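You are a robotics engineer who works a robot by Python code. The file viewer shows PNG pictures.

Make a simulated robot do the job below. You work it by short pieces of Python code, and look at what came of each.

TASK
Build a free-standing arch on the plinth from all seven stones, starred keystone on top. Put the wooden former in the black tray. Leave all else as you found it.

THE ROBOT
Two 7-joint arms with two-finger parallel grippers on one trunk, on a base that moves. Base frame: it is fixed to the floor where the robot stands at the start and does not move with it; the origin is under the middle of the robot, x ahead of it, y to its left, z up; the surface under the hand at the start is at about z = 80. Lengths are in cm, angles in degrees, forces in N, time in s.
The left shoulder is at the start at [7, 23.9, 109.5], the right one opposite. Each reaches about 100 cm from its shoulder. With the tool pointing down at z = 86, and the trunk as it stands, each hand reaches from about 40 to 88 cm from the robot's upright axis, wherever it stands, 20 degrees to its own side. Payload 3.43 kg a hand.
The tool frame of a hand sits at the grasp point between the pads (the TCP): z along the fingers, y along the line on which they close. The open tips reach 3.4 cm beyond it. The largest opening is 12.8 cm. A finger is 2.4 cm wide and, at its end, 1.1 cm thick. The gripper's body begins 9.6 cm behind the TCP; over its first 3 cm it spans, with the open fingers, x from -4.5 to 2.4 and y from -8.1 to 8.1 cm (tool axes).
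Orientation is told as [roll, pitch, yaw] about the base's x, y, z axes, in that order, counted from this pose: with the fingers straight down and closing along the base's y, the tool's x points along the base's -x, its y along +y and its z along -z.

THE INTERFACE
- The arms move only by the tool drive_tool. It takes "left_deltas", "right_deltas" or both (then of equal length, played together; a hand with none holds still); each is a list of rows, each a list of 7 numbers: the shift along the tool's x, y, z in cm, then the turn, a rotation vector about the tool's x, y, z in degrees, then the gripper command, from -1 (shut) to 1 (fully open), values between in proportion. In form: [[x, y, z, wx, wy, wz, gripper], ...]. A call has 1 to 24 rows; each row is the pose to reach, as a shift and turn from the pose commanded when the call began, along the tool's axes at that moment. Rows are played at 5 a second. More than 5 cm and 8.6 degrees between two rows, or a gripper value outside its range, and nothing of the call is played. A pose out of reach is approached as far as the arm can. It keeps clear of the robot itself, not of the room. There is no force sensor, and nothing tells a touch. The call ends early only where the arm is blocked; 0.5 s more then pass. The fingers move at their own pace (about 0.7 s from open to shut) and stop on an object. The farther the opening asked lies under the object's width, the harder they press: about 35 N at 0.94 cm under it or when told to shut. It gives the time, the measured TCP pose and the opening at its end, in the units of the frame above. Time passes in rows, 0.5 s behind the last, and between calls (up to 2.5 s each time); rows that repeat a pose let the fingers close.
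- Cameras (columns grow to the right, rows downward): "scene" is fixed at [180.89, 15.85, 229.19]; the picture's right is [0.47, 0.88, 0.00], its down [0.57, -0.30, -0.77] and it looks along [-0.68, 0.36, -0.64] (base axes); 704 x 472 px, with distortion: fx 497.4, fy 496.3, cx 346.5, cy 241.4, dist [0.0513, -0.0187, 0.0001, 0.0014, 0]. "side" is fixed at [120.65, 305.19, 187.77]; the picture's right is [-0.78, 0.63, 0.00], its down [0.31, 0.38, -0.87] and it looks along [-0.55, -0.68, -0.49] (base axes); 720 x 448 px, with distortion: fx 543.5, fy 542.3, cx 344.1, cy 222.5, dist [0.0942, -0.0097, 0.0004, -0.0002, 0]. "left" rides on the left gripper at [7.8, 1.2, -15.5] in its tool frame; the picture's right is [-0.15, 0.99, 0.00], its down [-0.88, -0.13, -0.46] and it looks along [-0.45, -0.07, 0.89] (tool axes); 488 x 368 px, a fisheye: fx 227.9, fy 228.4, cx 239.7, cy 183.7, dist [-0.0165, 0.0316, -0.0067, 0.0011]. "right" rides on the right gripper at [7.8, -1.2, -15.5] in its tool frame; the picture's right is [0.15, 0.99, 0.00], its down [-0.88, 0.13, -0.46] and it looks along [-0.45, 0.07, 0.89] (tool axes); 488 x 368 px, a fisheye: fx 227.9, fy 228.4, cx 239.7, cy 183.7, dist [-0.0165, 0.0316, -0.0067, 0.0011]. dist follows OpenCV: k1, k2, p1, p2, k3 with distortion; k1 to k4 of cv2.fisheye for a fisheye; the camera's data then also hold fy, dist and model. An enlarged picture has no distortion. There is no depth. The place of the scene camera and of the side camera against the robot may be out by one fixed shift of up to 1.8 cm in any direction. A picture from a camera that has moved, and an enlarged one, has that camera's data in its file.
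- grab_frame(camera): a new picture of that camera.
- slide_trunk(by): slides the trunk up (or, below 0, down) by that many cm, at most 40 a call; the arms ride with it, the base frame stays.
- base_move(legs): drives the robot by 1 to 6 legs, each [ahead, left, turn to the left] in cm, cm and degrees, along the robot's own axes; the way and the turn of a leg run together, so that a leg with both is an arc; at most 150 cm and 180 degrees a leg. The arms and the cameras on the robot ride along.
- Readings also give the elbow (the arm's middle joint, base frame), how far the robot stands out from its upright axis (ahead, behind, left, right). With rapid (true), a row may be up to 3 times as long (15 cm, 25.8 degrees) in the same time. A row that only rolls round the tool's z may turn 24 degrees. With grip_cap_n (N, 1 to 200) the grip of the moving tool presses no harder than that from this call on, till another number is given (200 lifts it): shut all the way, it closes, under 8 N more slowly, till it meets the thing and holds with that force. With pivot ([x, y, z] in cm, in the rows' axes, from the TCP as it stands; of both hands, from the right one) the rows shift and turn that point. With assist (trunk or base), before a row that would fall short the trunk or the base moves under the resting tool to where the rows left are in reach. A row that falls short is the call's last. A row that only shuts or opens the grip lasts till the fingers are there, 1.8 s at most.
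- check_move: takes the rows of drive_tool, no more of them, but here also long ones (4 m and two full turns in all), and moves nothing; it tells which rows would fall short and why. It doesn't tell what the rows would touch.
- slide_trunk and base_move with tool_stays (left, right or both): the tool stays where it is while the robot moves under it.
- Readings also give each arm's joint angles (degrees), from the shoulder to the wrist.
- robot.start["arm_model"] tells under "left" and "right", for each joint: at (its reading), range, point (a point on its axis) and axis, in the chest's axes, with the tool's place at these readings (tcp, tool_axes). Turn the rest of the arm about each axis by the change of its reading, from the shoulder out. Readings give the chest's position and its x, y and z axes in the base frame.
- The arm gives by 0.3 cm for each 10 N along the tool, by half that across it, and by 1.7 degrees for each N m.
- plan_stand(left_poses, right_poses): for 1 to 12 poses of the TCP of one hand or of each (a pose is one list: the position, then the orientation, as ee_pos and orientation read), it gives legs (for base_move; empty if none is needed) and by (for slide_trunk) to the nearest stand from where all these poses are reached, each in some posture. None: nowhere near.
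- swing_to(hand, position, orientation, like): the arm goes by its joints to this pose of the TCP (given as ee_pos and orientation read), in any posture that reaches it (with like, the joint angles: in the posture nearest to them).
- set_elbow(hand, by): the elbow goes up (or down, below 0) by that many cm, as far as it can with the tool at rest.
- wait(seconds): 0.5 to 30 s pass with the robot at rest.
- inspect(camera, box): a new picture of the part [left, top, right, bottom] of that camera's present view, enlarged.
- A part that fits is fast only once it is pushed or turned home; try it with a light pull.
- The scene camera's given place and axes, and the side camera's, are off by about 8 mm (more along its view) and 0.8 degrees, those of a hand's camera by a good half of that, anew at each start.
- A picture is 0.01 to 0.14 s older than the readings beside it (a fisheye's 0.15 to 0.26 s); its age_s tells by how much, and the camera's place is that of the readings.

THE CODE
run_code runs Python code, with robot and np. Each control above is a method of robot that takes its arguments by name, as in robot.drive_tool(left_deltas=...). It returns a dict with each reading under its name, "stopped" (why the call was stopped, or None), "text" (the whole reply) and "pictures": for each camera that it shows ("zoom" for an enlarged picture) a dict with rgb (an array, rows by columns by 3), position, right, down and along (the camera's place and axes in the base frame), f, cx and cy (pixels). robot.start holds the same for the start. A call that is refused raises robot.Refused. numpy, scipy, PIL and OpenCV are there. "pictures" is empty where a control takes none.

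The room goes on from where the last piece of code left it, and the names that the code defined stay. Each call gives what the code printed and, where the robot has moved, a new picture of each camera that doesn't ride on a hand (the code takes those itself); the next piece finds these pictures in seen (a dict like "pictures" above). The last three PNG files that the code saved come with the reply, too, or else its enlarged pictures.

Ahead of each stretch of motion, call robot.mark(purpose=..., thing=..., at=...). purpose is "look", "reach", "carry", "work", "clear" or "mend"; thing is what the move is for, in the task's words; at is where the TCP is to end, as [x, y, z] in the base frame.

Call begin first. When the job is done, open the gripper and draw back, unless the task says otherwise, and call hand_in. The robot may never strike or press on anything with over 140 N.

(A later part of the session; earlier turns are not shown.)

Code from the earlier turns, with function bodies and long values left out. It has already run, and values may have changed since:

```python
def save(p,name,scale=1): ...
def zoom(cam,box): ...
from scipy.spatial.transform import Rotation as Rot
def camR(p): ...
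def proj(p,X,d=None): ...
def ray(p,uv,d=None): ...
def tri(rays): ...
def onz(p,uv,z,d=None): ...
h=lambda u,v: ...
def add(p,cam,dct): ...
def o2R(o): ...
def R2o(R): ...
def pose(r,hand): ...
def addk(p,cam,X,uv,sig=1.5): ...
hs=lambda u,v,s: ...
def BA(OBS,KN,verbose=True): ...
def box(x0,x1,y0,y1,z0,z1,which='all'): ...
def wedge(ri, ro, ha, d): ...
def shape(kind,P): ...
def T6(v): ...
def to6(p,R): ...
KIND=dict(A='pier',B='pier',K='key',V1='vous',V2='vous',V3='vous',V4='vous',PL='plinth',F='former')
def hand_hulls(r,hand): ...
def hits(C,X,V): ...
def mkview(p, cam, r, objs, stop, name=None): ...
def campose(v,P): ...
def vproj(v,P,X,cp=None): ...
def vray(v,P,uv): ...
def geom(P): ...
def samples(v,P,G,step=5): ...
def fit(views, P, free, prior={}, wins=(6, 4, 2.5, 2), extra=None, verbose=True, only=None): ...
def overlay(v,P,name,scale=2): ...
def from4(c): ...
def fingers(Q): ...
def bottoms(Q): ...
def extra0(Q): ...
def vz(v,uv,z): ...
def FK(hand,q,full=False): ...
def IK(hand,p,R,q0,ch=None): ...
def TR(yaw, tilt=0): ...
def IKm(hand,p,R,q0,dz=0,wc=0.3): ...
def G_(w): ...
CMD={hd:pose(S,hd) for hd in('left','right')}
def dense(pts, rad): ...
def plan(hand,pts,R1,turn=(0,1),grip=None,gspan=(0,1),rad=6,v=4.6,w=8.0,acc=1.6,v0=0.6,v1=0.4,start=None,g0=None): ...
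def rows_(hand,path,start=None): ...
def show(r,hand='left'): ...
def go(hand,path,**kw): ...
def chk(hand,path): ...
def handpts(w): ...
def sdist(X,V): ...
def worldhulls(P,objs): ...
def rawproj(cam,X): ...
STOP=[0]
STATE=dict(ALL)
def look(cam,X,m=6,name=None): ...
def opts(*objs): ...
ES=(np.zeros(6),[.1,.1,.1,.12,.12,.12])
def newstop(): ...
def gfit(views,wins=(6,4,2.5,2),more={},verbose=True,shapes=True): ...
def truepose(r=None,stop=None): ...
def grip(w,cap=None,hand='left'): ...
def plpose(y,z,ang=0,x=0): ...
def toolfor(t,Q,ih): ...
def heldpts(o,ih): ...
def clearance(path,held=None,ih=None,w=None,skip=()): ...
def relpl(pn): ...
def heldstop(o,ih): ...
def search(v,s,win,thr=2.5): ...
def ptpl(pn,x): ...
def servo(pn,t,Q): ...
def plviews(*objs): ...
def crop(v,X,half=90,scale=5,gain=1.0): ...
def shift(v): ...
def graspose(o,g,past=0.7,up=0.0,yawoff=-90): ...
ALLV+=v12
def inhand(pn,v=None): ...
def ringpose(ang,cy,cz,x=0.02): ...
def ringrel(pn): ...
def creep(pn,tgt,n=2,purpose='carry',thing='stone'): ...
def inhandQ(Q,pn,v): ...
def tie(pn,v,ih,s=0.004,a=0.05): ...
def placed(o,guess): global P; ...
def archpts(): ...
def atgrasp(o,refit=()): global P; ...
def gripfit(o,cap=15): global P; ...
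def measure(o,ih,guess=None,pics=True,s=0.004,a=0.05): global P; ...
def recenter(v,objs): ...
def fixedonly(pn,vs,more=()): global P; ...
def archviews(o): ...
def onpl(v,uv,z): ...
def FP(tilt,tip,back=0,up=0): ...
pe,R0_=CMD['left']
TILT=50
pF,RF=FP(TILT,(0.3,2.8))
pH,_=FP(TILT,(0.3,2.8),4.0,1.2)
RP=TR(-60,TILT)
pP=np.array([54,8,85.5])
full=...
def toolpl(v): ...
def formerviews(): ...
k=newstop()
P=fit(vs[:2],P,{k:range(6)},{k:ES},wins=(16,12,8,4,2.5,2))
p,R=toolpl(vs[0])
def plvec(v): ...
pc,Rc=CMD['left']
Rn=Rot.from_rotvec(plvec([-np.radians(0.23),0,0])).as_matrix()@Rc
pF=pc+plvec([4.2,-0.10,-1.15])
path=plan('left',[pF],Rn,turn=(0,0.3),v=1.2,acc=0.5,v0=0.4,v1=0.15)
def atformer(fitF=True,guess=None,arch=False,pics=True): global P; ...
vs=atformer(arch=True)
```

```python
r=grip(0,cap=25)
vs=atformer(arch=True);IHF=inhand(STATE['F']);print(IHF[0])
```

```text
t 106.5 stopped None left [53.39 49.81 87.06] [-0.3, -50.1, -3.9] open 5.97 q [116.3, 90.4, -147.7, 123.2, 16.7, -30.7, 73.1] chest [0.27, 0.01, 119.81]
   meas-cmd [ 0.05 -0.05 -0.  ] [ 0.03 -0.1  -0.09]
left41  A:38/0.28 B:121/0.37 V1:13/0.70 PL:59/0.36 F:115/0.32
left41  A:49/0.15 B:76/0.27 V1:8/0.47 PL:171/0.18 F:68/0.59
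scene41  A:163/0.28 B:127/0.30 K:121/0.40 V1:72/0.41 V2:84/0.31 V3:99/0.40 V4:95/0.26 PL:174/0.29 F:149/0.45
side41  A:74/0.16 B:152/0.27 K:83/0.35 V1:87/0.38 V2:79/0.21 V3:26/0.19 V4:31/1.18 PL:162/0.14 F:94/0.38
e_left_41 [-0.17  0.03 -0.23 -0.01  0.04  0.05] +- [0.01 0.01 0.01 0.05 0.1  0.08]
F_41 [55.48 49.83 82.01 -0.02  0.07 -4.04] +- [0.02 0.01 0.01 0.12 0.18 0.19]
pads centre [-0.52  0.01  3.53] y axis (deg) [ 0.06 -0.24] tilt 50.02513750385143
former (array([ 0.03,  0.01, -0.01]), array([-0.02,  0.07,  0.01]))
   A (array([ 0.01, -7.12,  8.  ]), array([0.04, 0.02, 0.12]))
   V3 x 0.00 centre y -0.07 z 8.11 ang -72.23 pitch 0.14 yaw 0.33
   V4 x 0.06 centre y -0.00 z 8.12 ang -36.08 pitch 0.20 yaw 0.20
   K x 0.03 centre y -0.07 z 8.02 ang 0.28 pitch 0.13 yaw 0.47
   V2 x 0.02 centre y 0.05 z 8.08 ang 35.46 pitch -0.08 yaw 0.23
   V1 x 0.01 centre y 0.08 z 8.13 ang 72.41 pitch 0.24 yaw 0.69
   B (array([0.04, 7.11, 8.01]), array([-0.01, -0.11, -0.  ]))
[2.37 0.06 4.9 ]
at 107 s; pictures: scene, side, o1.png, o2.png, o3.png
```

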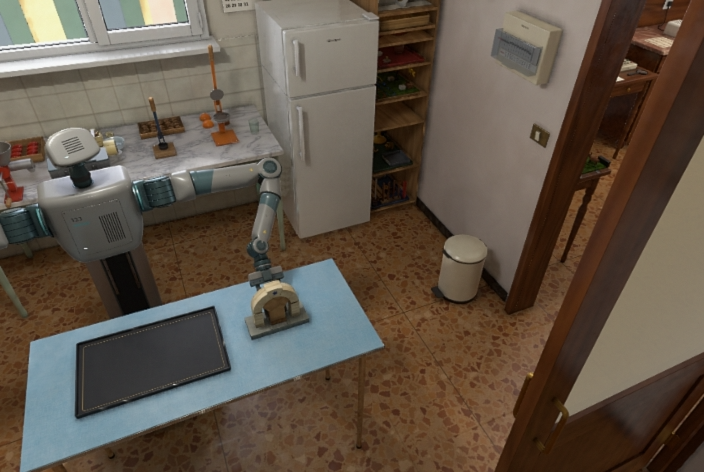

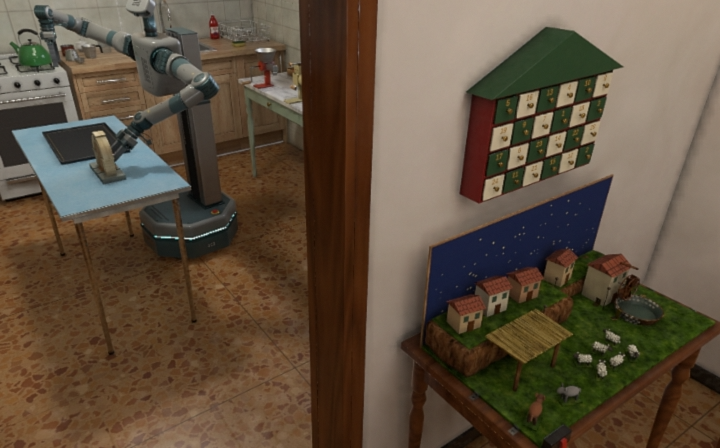

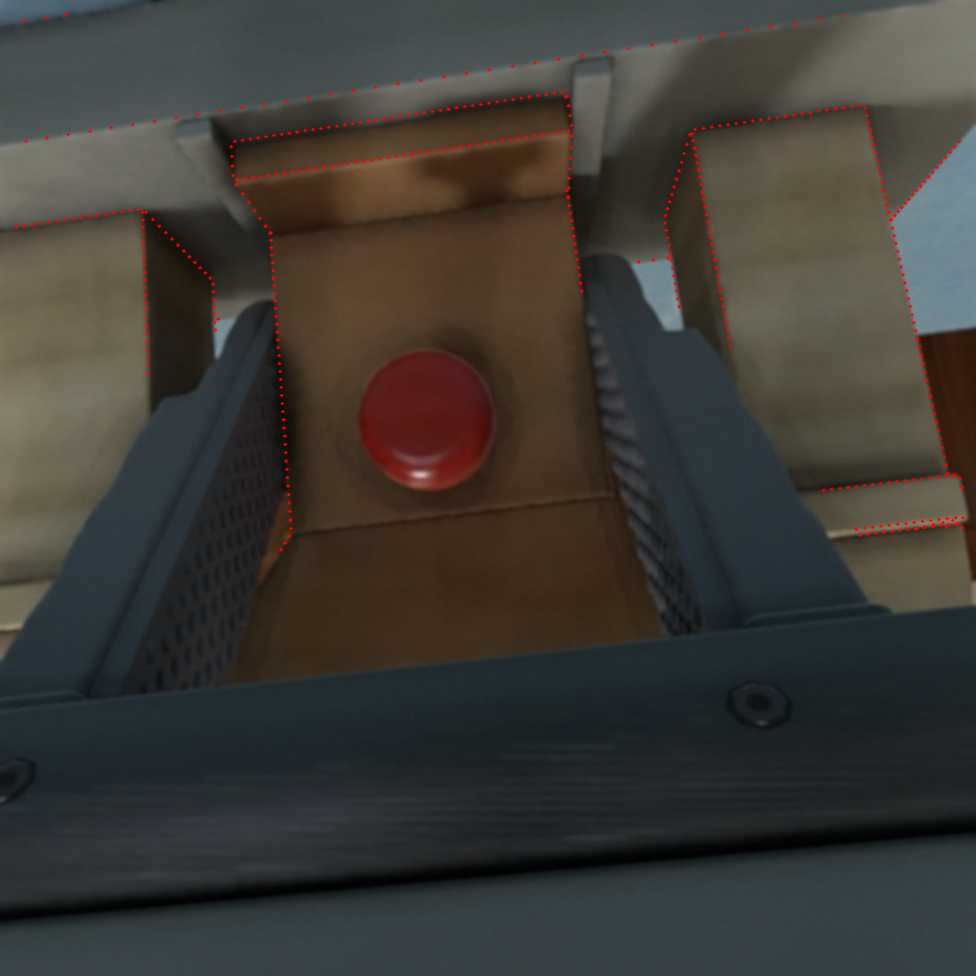

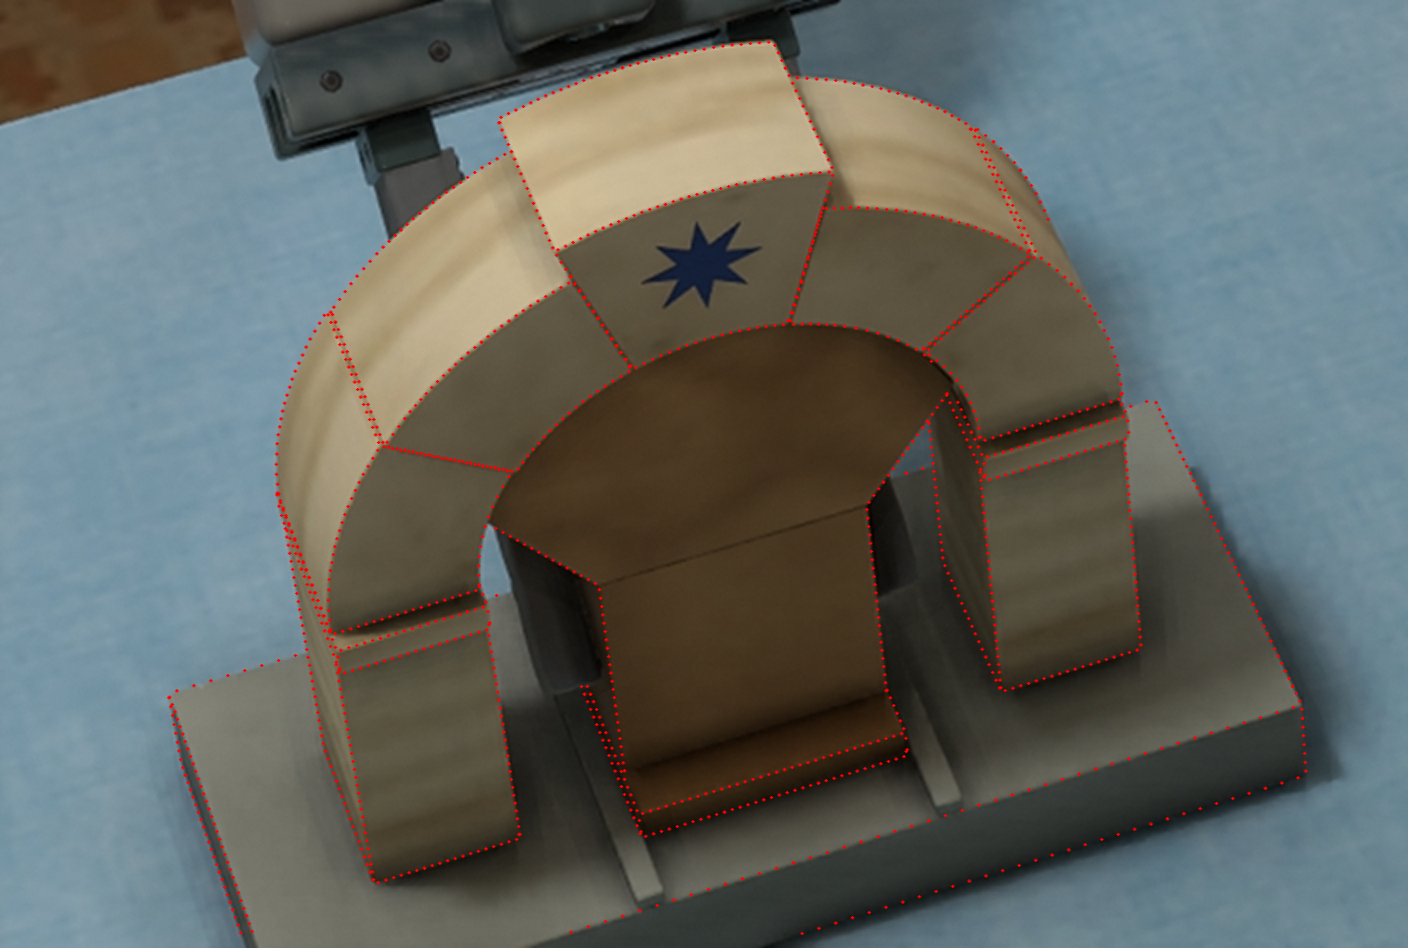

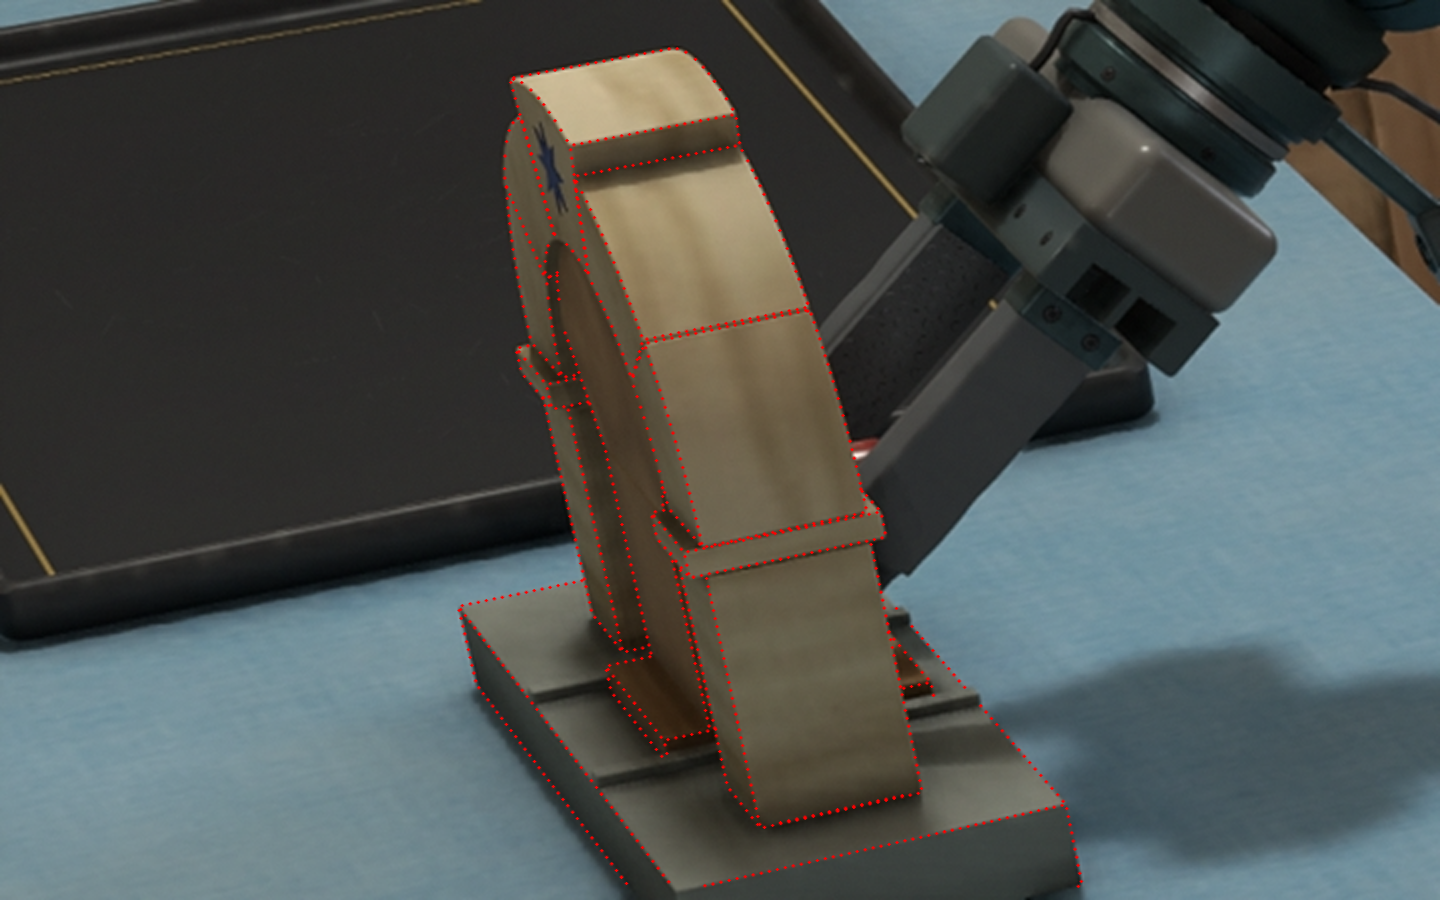

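```python
import inspect as _insp
vs=atformer(arch=True)
p0,R0=CMD['left']
path=[(p0+plvec([-d,0,dz]),R0,-1) for d,dz in [(0.2,-0.05),(0.5,-0.08),(0.8,-0.1),(1.0,-0.1)]]
chk('left',path)
path=[(p0+plvec([-d,0,-0.1]),R0,-1) for d in np.arange(0.5,7.1,0.5)]
chk('left',path)
```

```text
left42  A:37/0.26 B:125/0.36 V1:14/0.70 PL:59/0.37 F:116/0.31
left42  A:49/0.13 B:75/0.24 V1:8/0.47 PL:171/0.20 F:69/0.61
scene42  A:163/0.29 B:127/0.31 K:121/0.41 V1:71/0.34 V2:84/0.30 V3:99/0.40 V4:95/0.28 PL:172/0.28 F:150/0.48
side42  A:73/0.13 B:152/0.25 K:83/0.36 V1:87/0.36 V2:77/0.19 V3:26/0.20 V4:31/1.12 PL:162/0.14 F:93/0.37
e_left_42 [-0.16  0.03 -0.23 -0.01  0.04  0.05] +- [0.01 0.01 0.01 0.05 0.09 0.08]
F_42 [55.48 49.83 82.01  0.01  0.07 -4.07] +- [0.02 0.01 0.01 0.12 0.18 0.18]
pads centre [-0.52  0.01  3.53] y axis (deg) [ 0.06 -0.24] tilt 50.02364870599093
former (array([ 0.03,  0.01, -0.01]), array([ 0.01,  0.07, -0.03]))
   A (array([ 0.01, -7.12,  8.  ]), array([0.04, 0.02, 0.12]))
   V3 x 0.00 centre y -0.07 z 8.11 ang -72.23 pitch 0.14 yaw 0.32
   V4 x 0.06 centre y -0.00 z 8.12 ang -36.07 pitch 0.19 yaw 0.22
   K x 0.03 centre y -0.07 z 8.02 ang 0.28 pitch 0.13 yaw 0.47
   V2 x 0.02 centre y 0.05 z 8.08 ang 35.46 pitch -0.08 yaw 0.23
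   V1 x 0.01 centre y 0.08 z 8.13 ang 72.41 pitch 0.24 yaw 0.69
   B (array([0.04, 7.11, 8.01]), array([-0.01, -0.11,  0.  ]))
4 rows: every row is in reach
14 rows: every row is in reach
at 107 s; pictures: scene, side, o1.png, o2.png, o3.png
```

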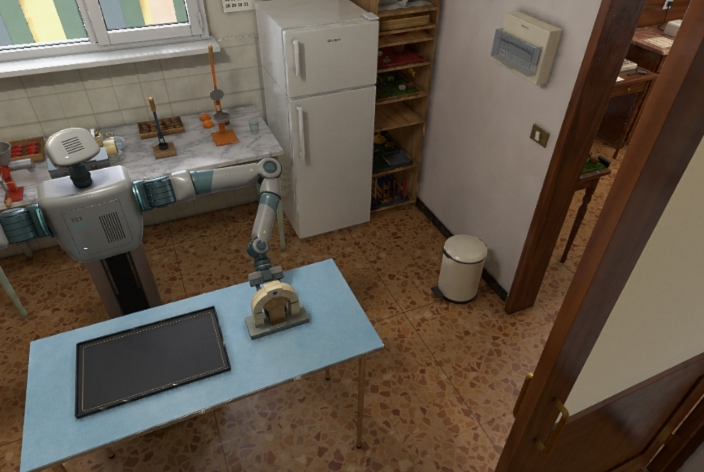

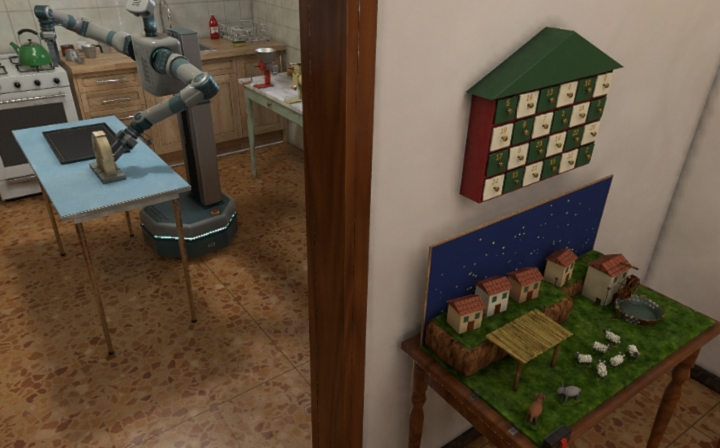

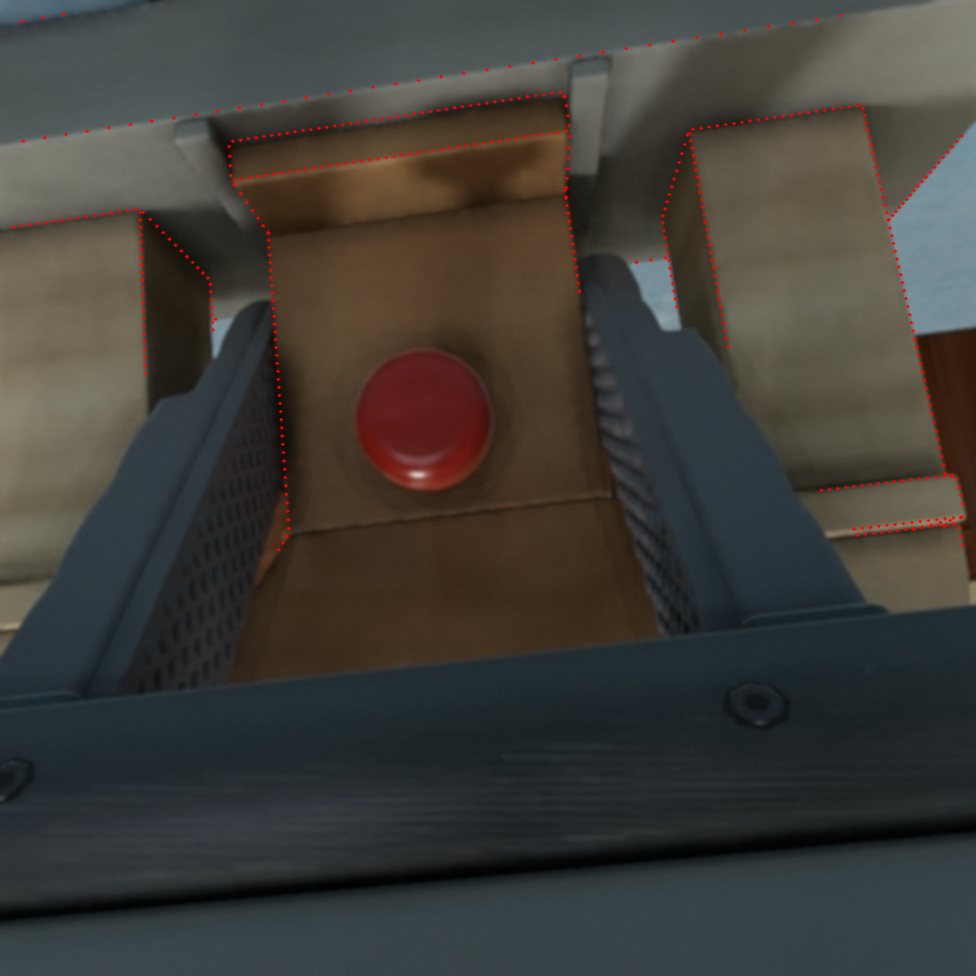

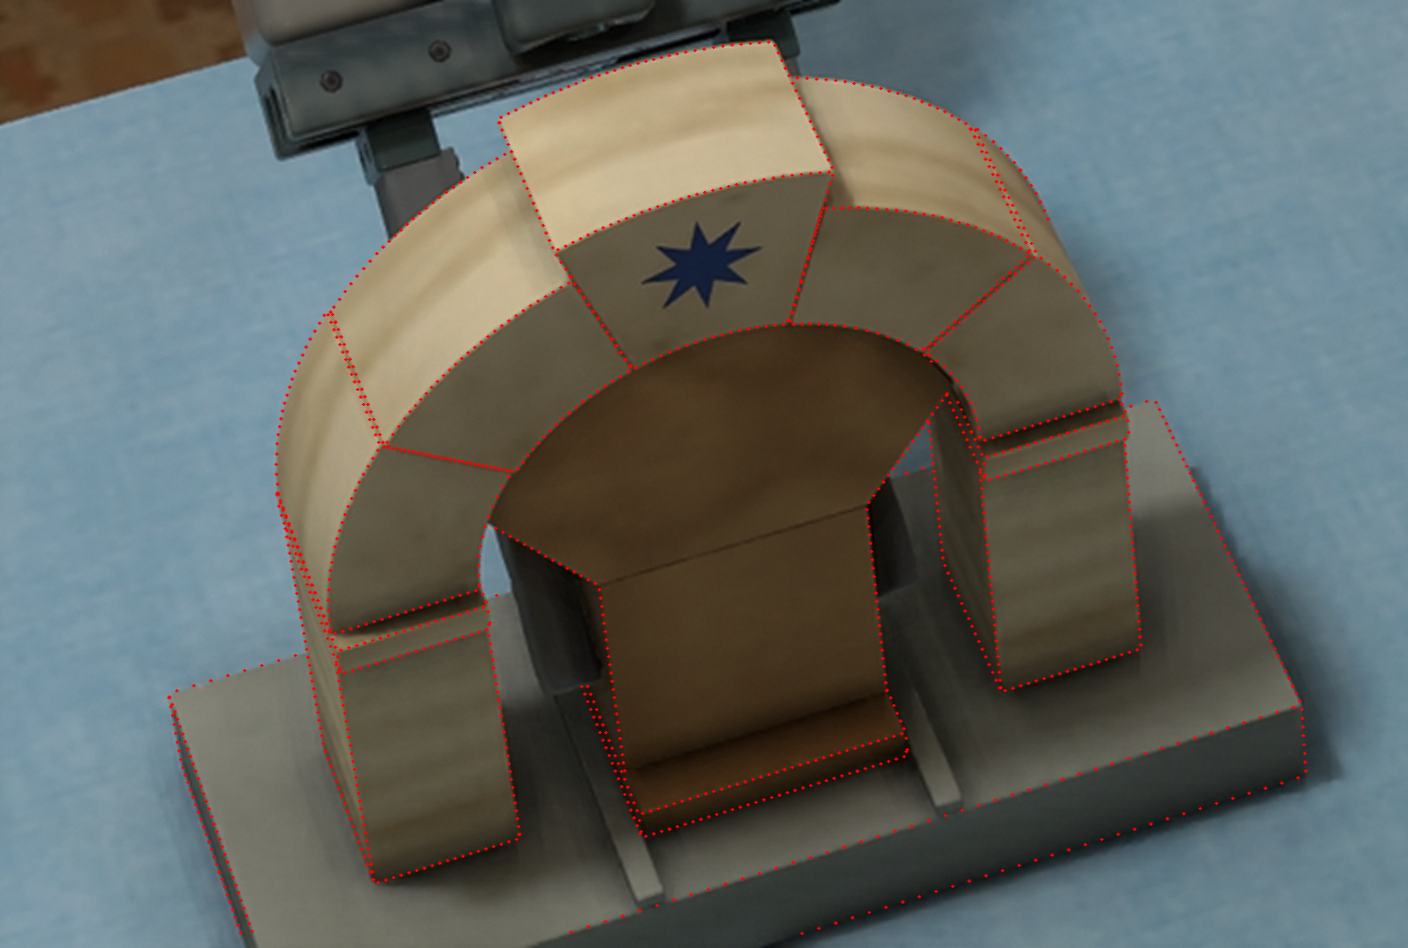

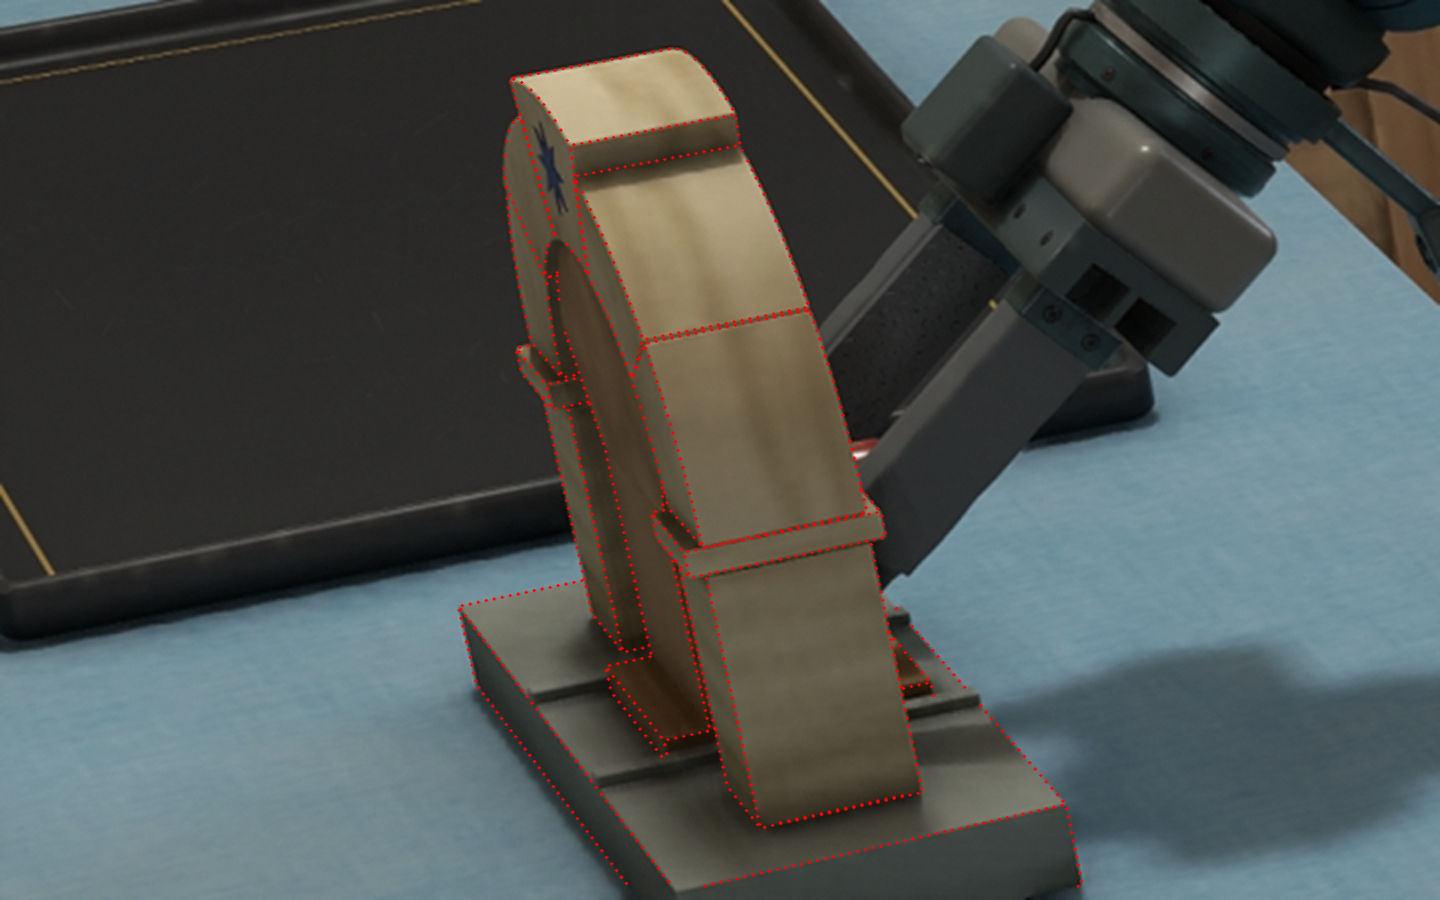

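```python
PULL0=(CMD['left'][0].copy(),CMD['left'][1].copy())
p0,R0=PULL0
path=[(p0+plvec([-d,0,dz]),R0,-1) for d,dz in [(0.15,-0.05),(0.4,-0.08),(0.7,-0.08),(1.0,-0.08)]]
robot.mark(purpose='work',thing='wooden former',at=[float(x) for x in p0+plvec([-7,0,0])])
go('left',path)
vs=atformer(arch=True,guess=plpose(0,0,0,-0.9))
```

```text
t 107.7 stopped None left [52.72 49.93 87.08] [-0.3, -50.1, -4.1] open 5.97 q [116.0, 92.1, -147.0, 124.1, 17.4, -31.1, 71.1] chest [0.33, 0.02, 119.81]
   meas-cmd [0.38 0.   0.1 ] [ 0.03 -0.1  -0.29]
left43  A:71/0.26 B:111/0.18 V1:12/0.77 PL:79/0.31 F:87/0.48
left43  A:45/0.23 B:69/0.21 V1:8/0.46 PL:170/0.17 F:70/0.66
scene43  A:165/0.33 B:130/0.29 K:67/0.62 V1:72/0.41 V2:36/0.73 V3:100/0.47 V4:45/0.42 PL:174/0.30 F:134/0.68
side43  A:81/0.21 B:153/0.28 K:51/0.41 V1:87/0.44 V2:50/1.06 V3:31/0.28 V4:17/1.10 PL:154/0.13 F:75/0.43
e_left_43 [-0.15 -0.02 -0.07 -0.02  0.    0.03] +- [0.01 0.01 0.01 0.05 0.09 0.08]
F_43 [54.73 49.83 82.02 -0.01  0.09 -4.02] +- [0.02 0.01 0.01 0.14 0.17 0.22]
pads centre [-1.22 -0.03  3.53] y axis (deg) [ 0.12 -0.19] tilt 50.08414227300327
former (array([-0.72, -0.04, -0.  ]), array([-0.01,  0.09,  0.02]))
   A (array([ 0.01, -7.12,  7.99]), array([ 0.06, -0.  ,  0.13]))
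   V3 x -0.01 centre y -0.10 z 8.11 ang -72.20 pitch 0.11 yaw 0.45
   V4 x -0.02 centre y -0.01 z 8.06 ang -36.05 pitch 0.17 yaw 0.38
   K x 0.12 centre y -0.05 z 8.03 ang 0.31 pitch 0.05 yaw 0.54
   V2 x 0.05 centre y 0.06 z 8.08 ang 35.47 pitch -0.01 yaw 0.26
   V1 x 0.01 centre y 0.08 z 8.15 ang 72.39 pitch 0.21 yaw 0.65
   B (array([0.04, 7.11, 8.01]), array([-0.07, -0.11,  0.03]))
at 108 s; pictures: scene, side, o1.png, o2.png, o3.png
```

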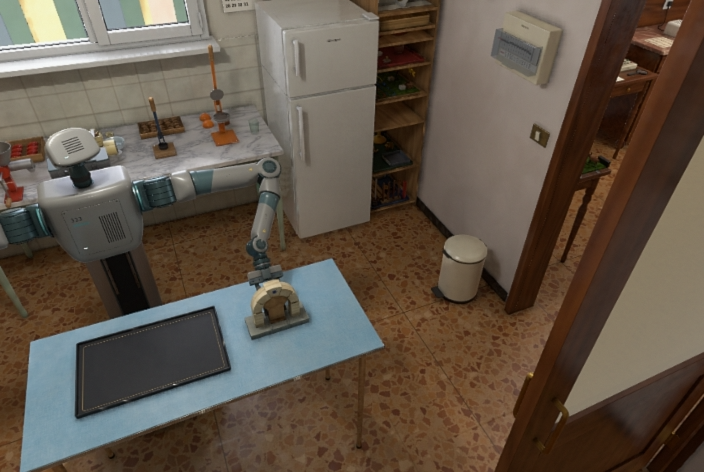

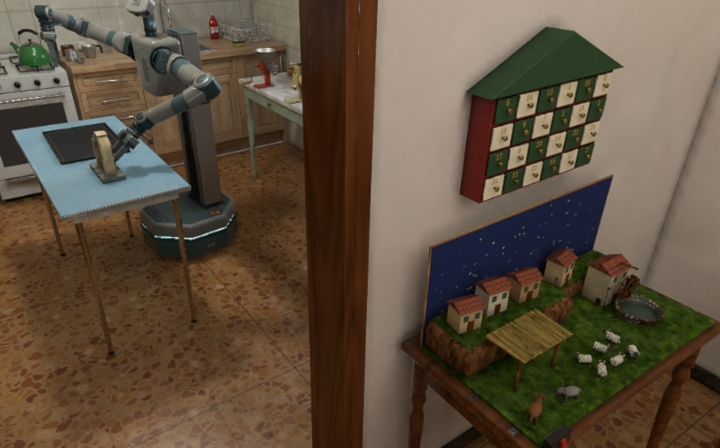

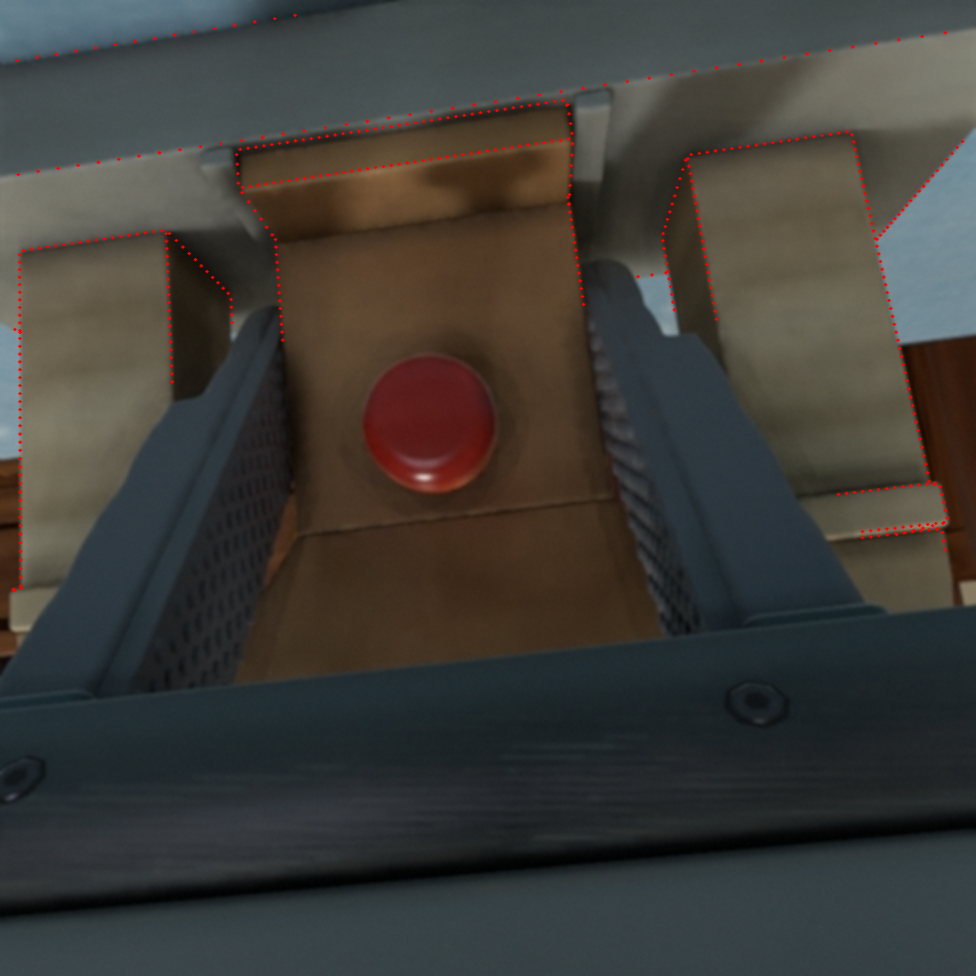

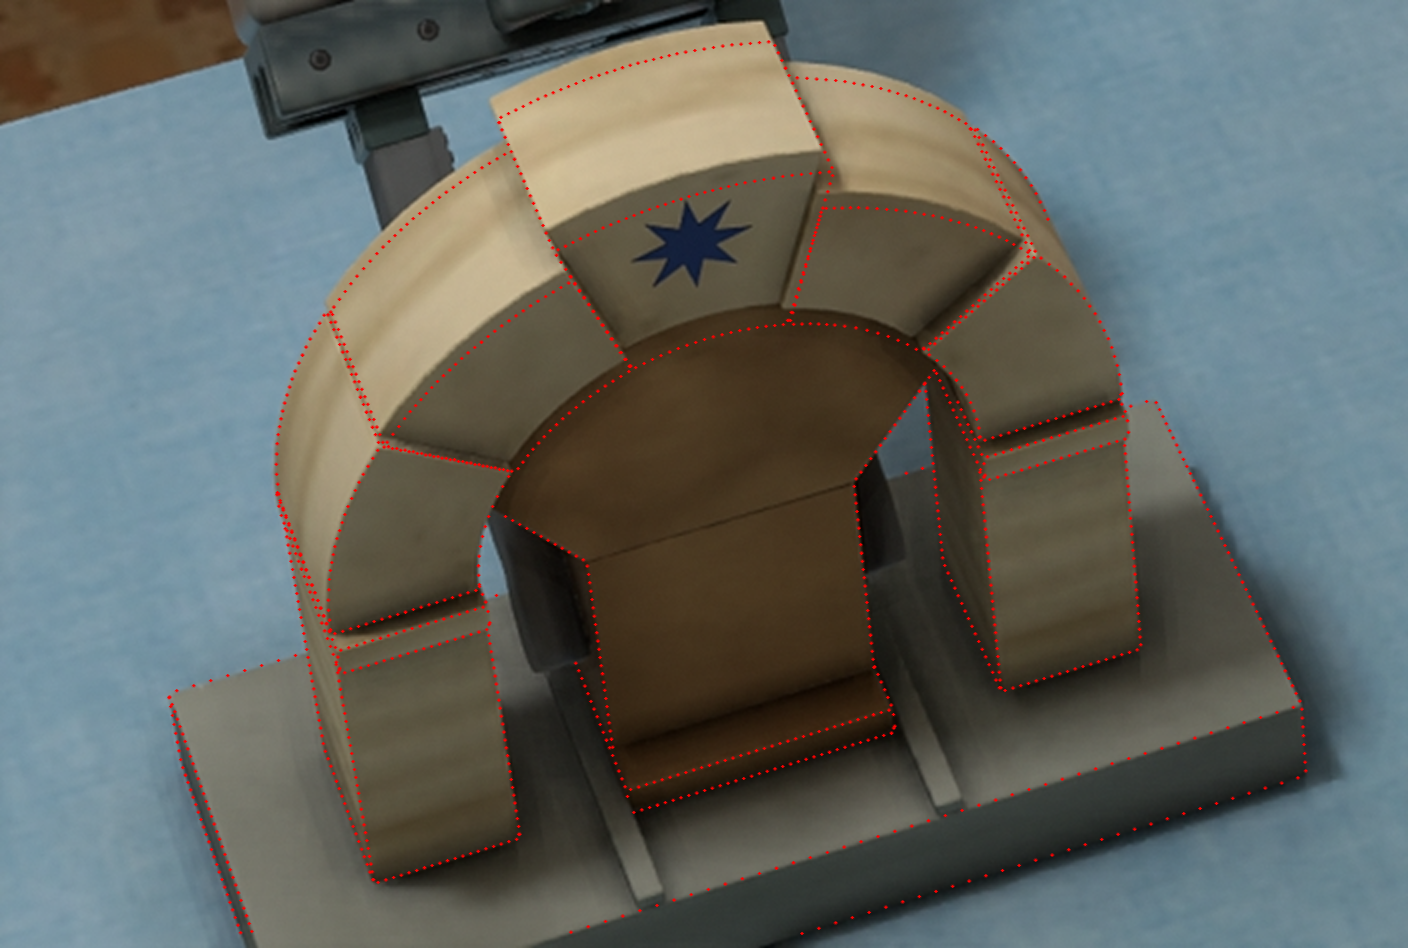

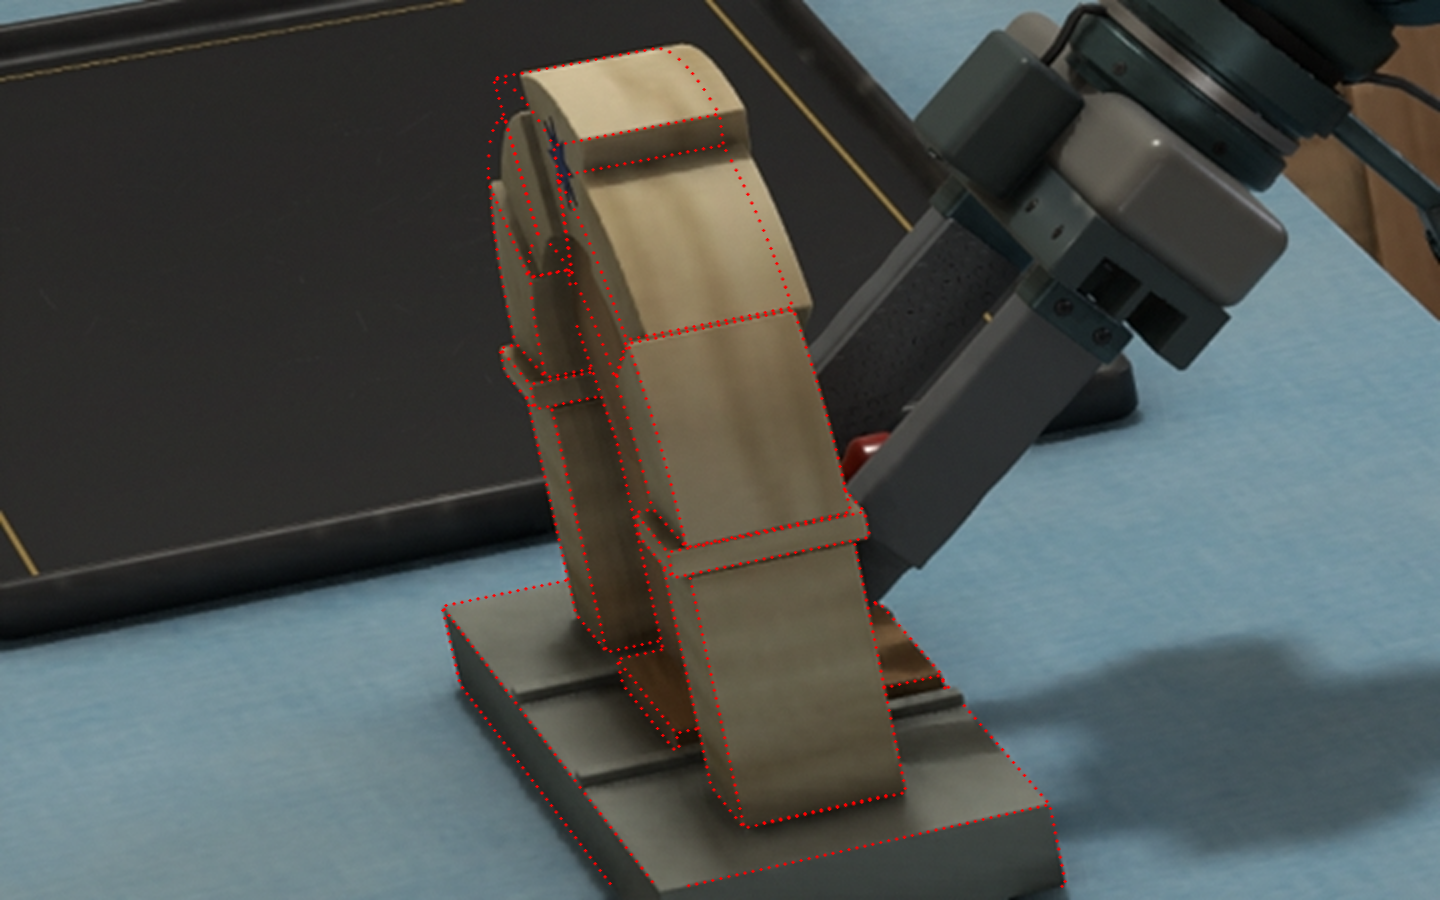

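```python
print(STATE)
print({k:np.round(v,3) for k,v in P.items() if np.ndim(v)==0 or len(np.atleast_1d(v))!=6})
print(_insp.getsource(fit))
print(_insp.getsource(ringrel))
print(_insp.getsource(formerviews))
for q,dx in [('K',-0.65),('V2',-0.5),('V4',-0.3)]:
    pn=q+'_43';t,Q=T6(P[STATE[q]]);P[pn]=to6(t+plvec([dx,0,0]),Q);STATE[q]=pn
vs=formerviews()
qs=['A','V3','V4','K','V2','V1','B']
P2=fit(vs[2:],P,{STATE[q]:range(6) for q in qs},{STATE[q]:(P[STATE[q]].copy(),[.5,.5,.5,3,3,3]) for q in qs},wins=(12,8,5,3,2.5,2))
Pk=P;P=P2
for q in qs: print('  ',q,ringrel(STATE[q]) if KIND[q]!='pier' else relpl(STATE[q]))
overlay(vs[2],P,'o2.png');overlay(vs[3],P,'o3.png');save(vs[2]['pic'] if 'pic' in vs[2] else vs[2],'o1.png',1)
```

```text
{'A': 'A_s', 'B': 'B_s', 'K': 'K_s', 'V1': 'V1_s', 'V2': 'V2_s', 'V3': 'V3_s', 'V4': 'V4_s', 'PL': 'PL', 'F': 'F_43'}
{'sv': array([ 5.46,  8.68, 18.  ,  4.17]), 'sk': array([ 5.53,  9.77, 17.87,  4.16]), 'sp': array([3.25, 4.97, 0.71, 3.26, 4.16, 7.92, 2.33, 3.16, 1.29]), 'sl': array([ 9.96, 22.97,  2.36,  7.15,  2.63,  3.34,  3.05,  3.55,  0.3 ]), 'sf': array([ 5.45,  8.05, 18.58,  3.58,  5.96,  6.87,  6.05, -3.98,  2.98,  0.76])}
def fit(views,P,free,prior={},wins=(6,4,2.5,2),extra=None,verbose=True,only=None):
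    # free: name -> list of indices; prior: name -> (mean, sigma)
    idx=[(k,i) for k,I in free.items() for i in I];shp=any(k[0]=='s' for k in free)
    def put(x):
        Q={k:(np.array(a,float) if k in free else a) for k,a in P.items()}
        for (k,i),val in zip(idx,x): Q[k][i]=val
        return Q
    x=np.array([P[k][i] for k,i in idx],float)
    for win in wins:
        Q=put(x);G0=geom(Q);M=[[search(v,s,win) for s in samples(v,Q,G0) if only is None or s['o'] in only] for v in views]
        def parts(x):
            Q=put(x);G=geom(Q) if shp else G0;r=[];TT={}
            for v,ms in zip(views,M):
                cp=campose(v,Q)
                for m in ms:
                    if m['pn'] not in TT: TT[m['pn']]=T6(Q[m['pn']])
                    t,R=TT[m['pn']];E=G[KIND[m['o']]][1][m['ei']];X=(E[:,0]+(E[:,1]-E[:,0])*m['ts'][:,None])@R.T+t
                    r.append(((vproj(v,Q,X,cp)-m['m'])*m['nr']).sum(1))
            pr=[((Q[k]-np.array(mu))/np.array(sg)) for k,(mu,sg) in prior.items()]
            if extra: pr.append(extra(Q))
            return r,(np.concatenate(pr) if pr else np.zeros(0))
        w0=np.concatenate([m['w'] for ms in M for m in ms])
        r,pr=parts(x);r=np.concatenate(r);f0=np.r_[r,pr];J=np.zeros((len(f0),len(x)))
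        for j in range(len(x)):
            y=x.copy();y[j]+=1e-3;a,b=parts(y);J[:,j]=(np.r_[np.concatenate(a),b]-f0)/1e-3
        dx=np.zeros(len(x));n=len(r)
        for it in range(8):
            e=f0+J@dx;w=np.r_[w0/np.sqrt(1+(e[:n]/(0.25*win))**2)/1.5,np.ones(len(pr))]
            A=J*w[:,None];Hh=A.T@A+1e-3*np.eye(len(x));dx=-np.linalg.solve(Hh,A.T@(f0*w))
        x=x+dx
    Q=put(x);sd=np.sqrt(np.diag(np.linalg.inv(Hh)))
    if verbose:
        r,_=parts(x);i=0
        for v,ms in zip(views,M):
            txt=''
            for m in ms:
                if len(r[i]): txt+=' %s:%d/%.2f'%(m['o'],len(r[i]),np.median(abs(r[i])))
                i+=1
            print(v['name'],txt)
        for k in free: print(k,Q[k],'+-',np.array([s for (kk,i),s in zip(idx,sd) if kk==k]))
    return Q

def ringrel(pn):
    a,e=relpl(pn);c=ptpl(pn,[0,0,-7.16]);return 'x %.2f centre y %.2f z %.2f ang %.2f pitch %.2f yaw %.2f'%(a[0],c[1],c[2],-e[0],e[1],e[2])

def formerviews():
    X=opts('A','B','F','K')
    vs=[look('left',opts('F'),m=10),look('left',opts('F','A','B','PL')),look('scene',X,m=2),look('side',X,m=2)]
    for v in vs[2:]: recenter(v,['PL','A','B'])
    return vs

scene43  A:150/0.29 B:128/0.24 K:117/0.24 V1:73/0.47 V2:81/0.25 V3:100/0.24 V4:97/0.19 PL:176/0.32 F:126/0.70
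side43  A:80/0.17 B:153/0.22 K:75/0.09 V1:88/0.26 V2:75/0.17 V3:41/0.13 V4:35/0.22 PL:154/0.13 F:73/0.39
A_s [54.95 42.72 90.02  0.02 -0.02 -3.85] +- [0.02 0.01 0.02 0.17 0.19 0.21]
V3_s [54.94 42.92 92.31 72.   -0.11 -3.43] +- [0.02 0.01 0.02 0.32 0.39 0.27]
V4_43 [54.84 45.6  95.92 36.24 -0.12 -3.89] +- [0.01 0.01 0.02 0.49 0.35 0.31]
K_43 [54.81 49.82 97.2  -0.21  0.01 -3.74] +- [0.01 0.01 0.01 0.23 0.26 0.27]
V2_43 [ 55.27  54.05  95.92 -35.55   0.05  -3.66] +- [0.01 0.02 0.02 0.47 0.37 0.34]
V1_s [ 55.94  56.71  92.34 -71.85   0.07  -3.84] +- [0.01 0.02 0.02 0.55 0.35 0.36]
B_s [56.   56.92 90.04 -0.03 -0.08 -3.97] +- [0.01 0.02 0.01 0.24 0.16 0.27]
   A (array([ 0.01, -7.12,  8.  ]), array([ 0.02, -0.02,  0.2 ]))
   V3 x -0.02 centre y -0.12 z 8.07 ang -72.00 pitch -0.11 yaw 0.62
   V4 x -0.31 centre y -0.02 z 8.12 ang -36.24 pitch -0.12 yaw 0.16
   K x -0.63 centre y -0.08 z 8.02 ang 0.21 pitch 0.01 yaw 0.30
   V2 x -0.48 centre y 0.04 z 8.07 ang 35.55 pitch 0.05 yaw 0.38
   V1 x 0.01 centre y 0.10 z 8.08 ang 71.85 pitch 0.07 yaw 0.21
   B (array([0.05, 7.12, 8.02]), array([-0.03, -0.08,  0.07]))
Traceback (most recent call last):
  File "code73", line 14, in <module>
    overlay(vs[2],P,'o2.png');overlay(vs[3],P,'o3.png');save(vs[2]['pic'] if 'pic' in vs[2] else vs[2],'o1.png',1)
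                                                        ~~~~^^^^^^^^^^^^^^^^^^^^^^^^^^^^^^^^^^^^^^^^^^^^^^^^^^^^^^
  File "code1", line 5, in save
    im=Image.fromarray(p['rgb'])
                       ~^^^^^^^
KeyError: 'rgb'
at 108 s; pictures: o2.png, o3.png
```

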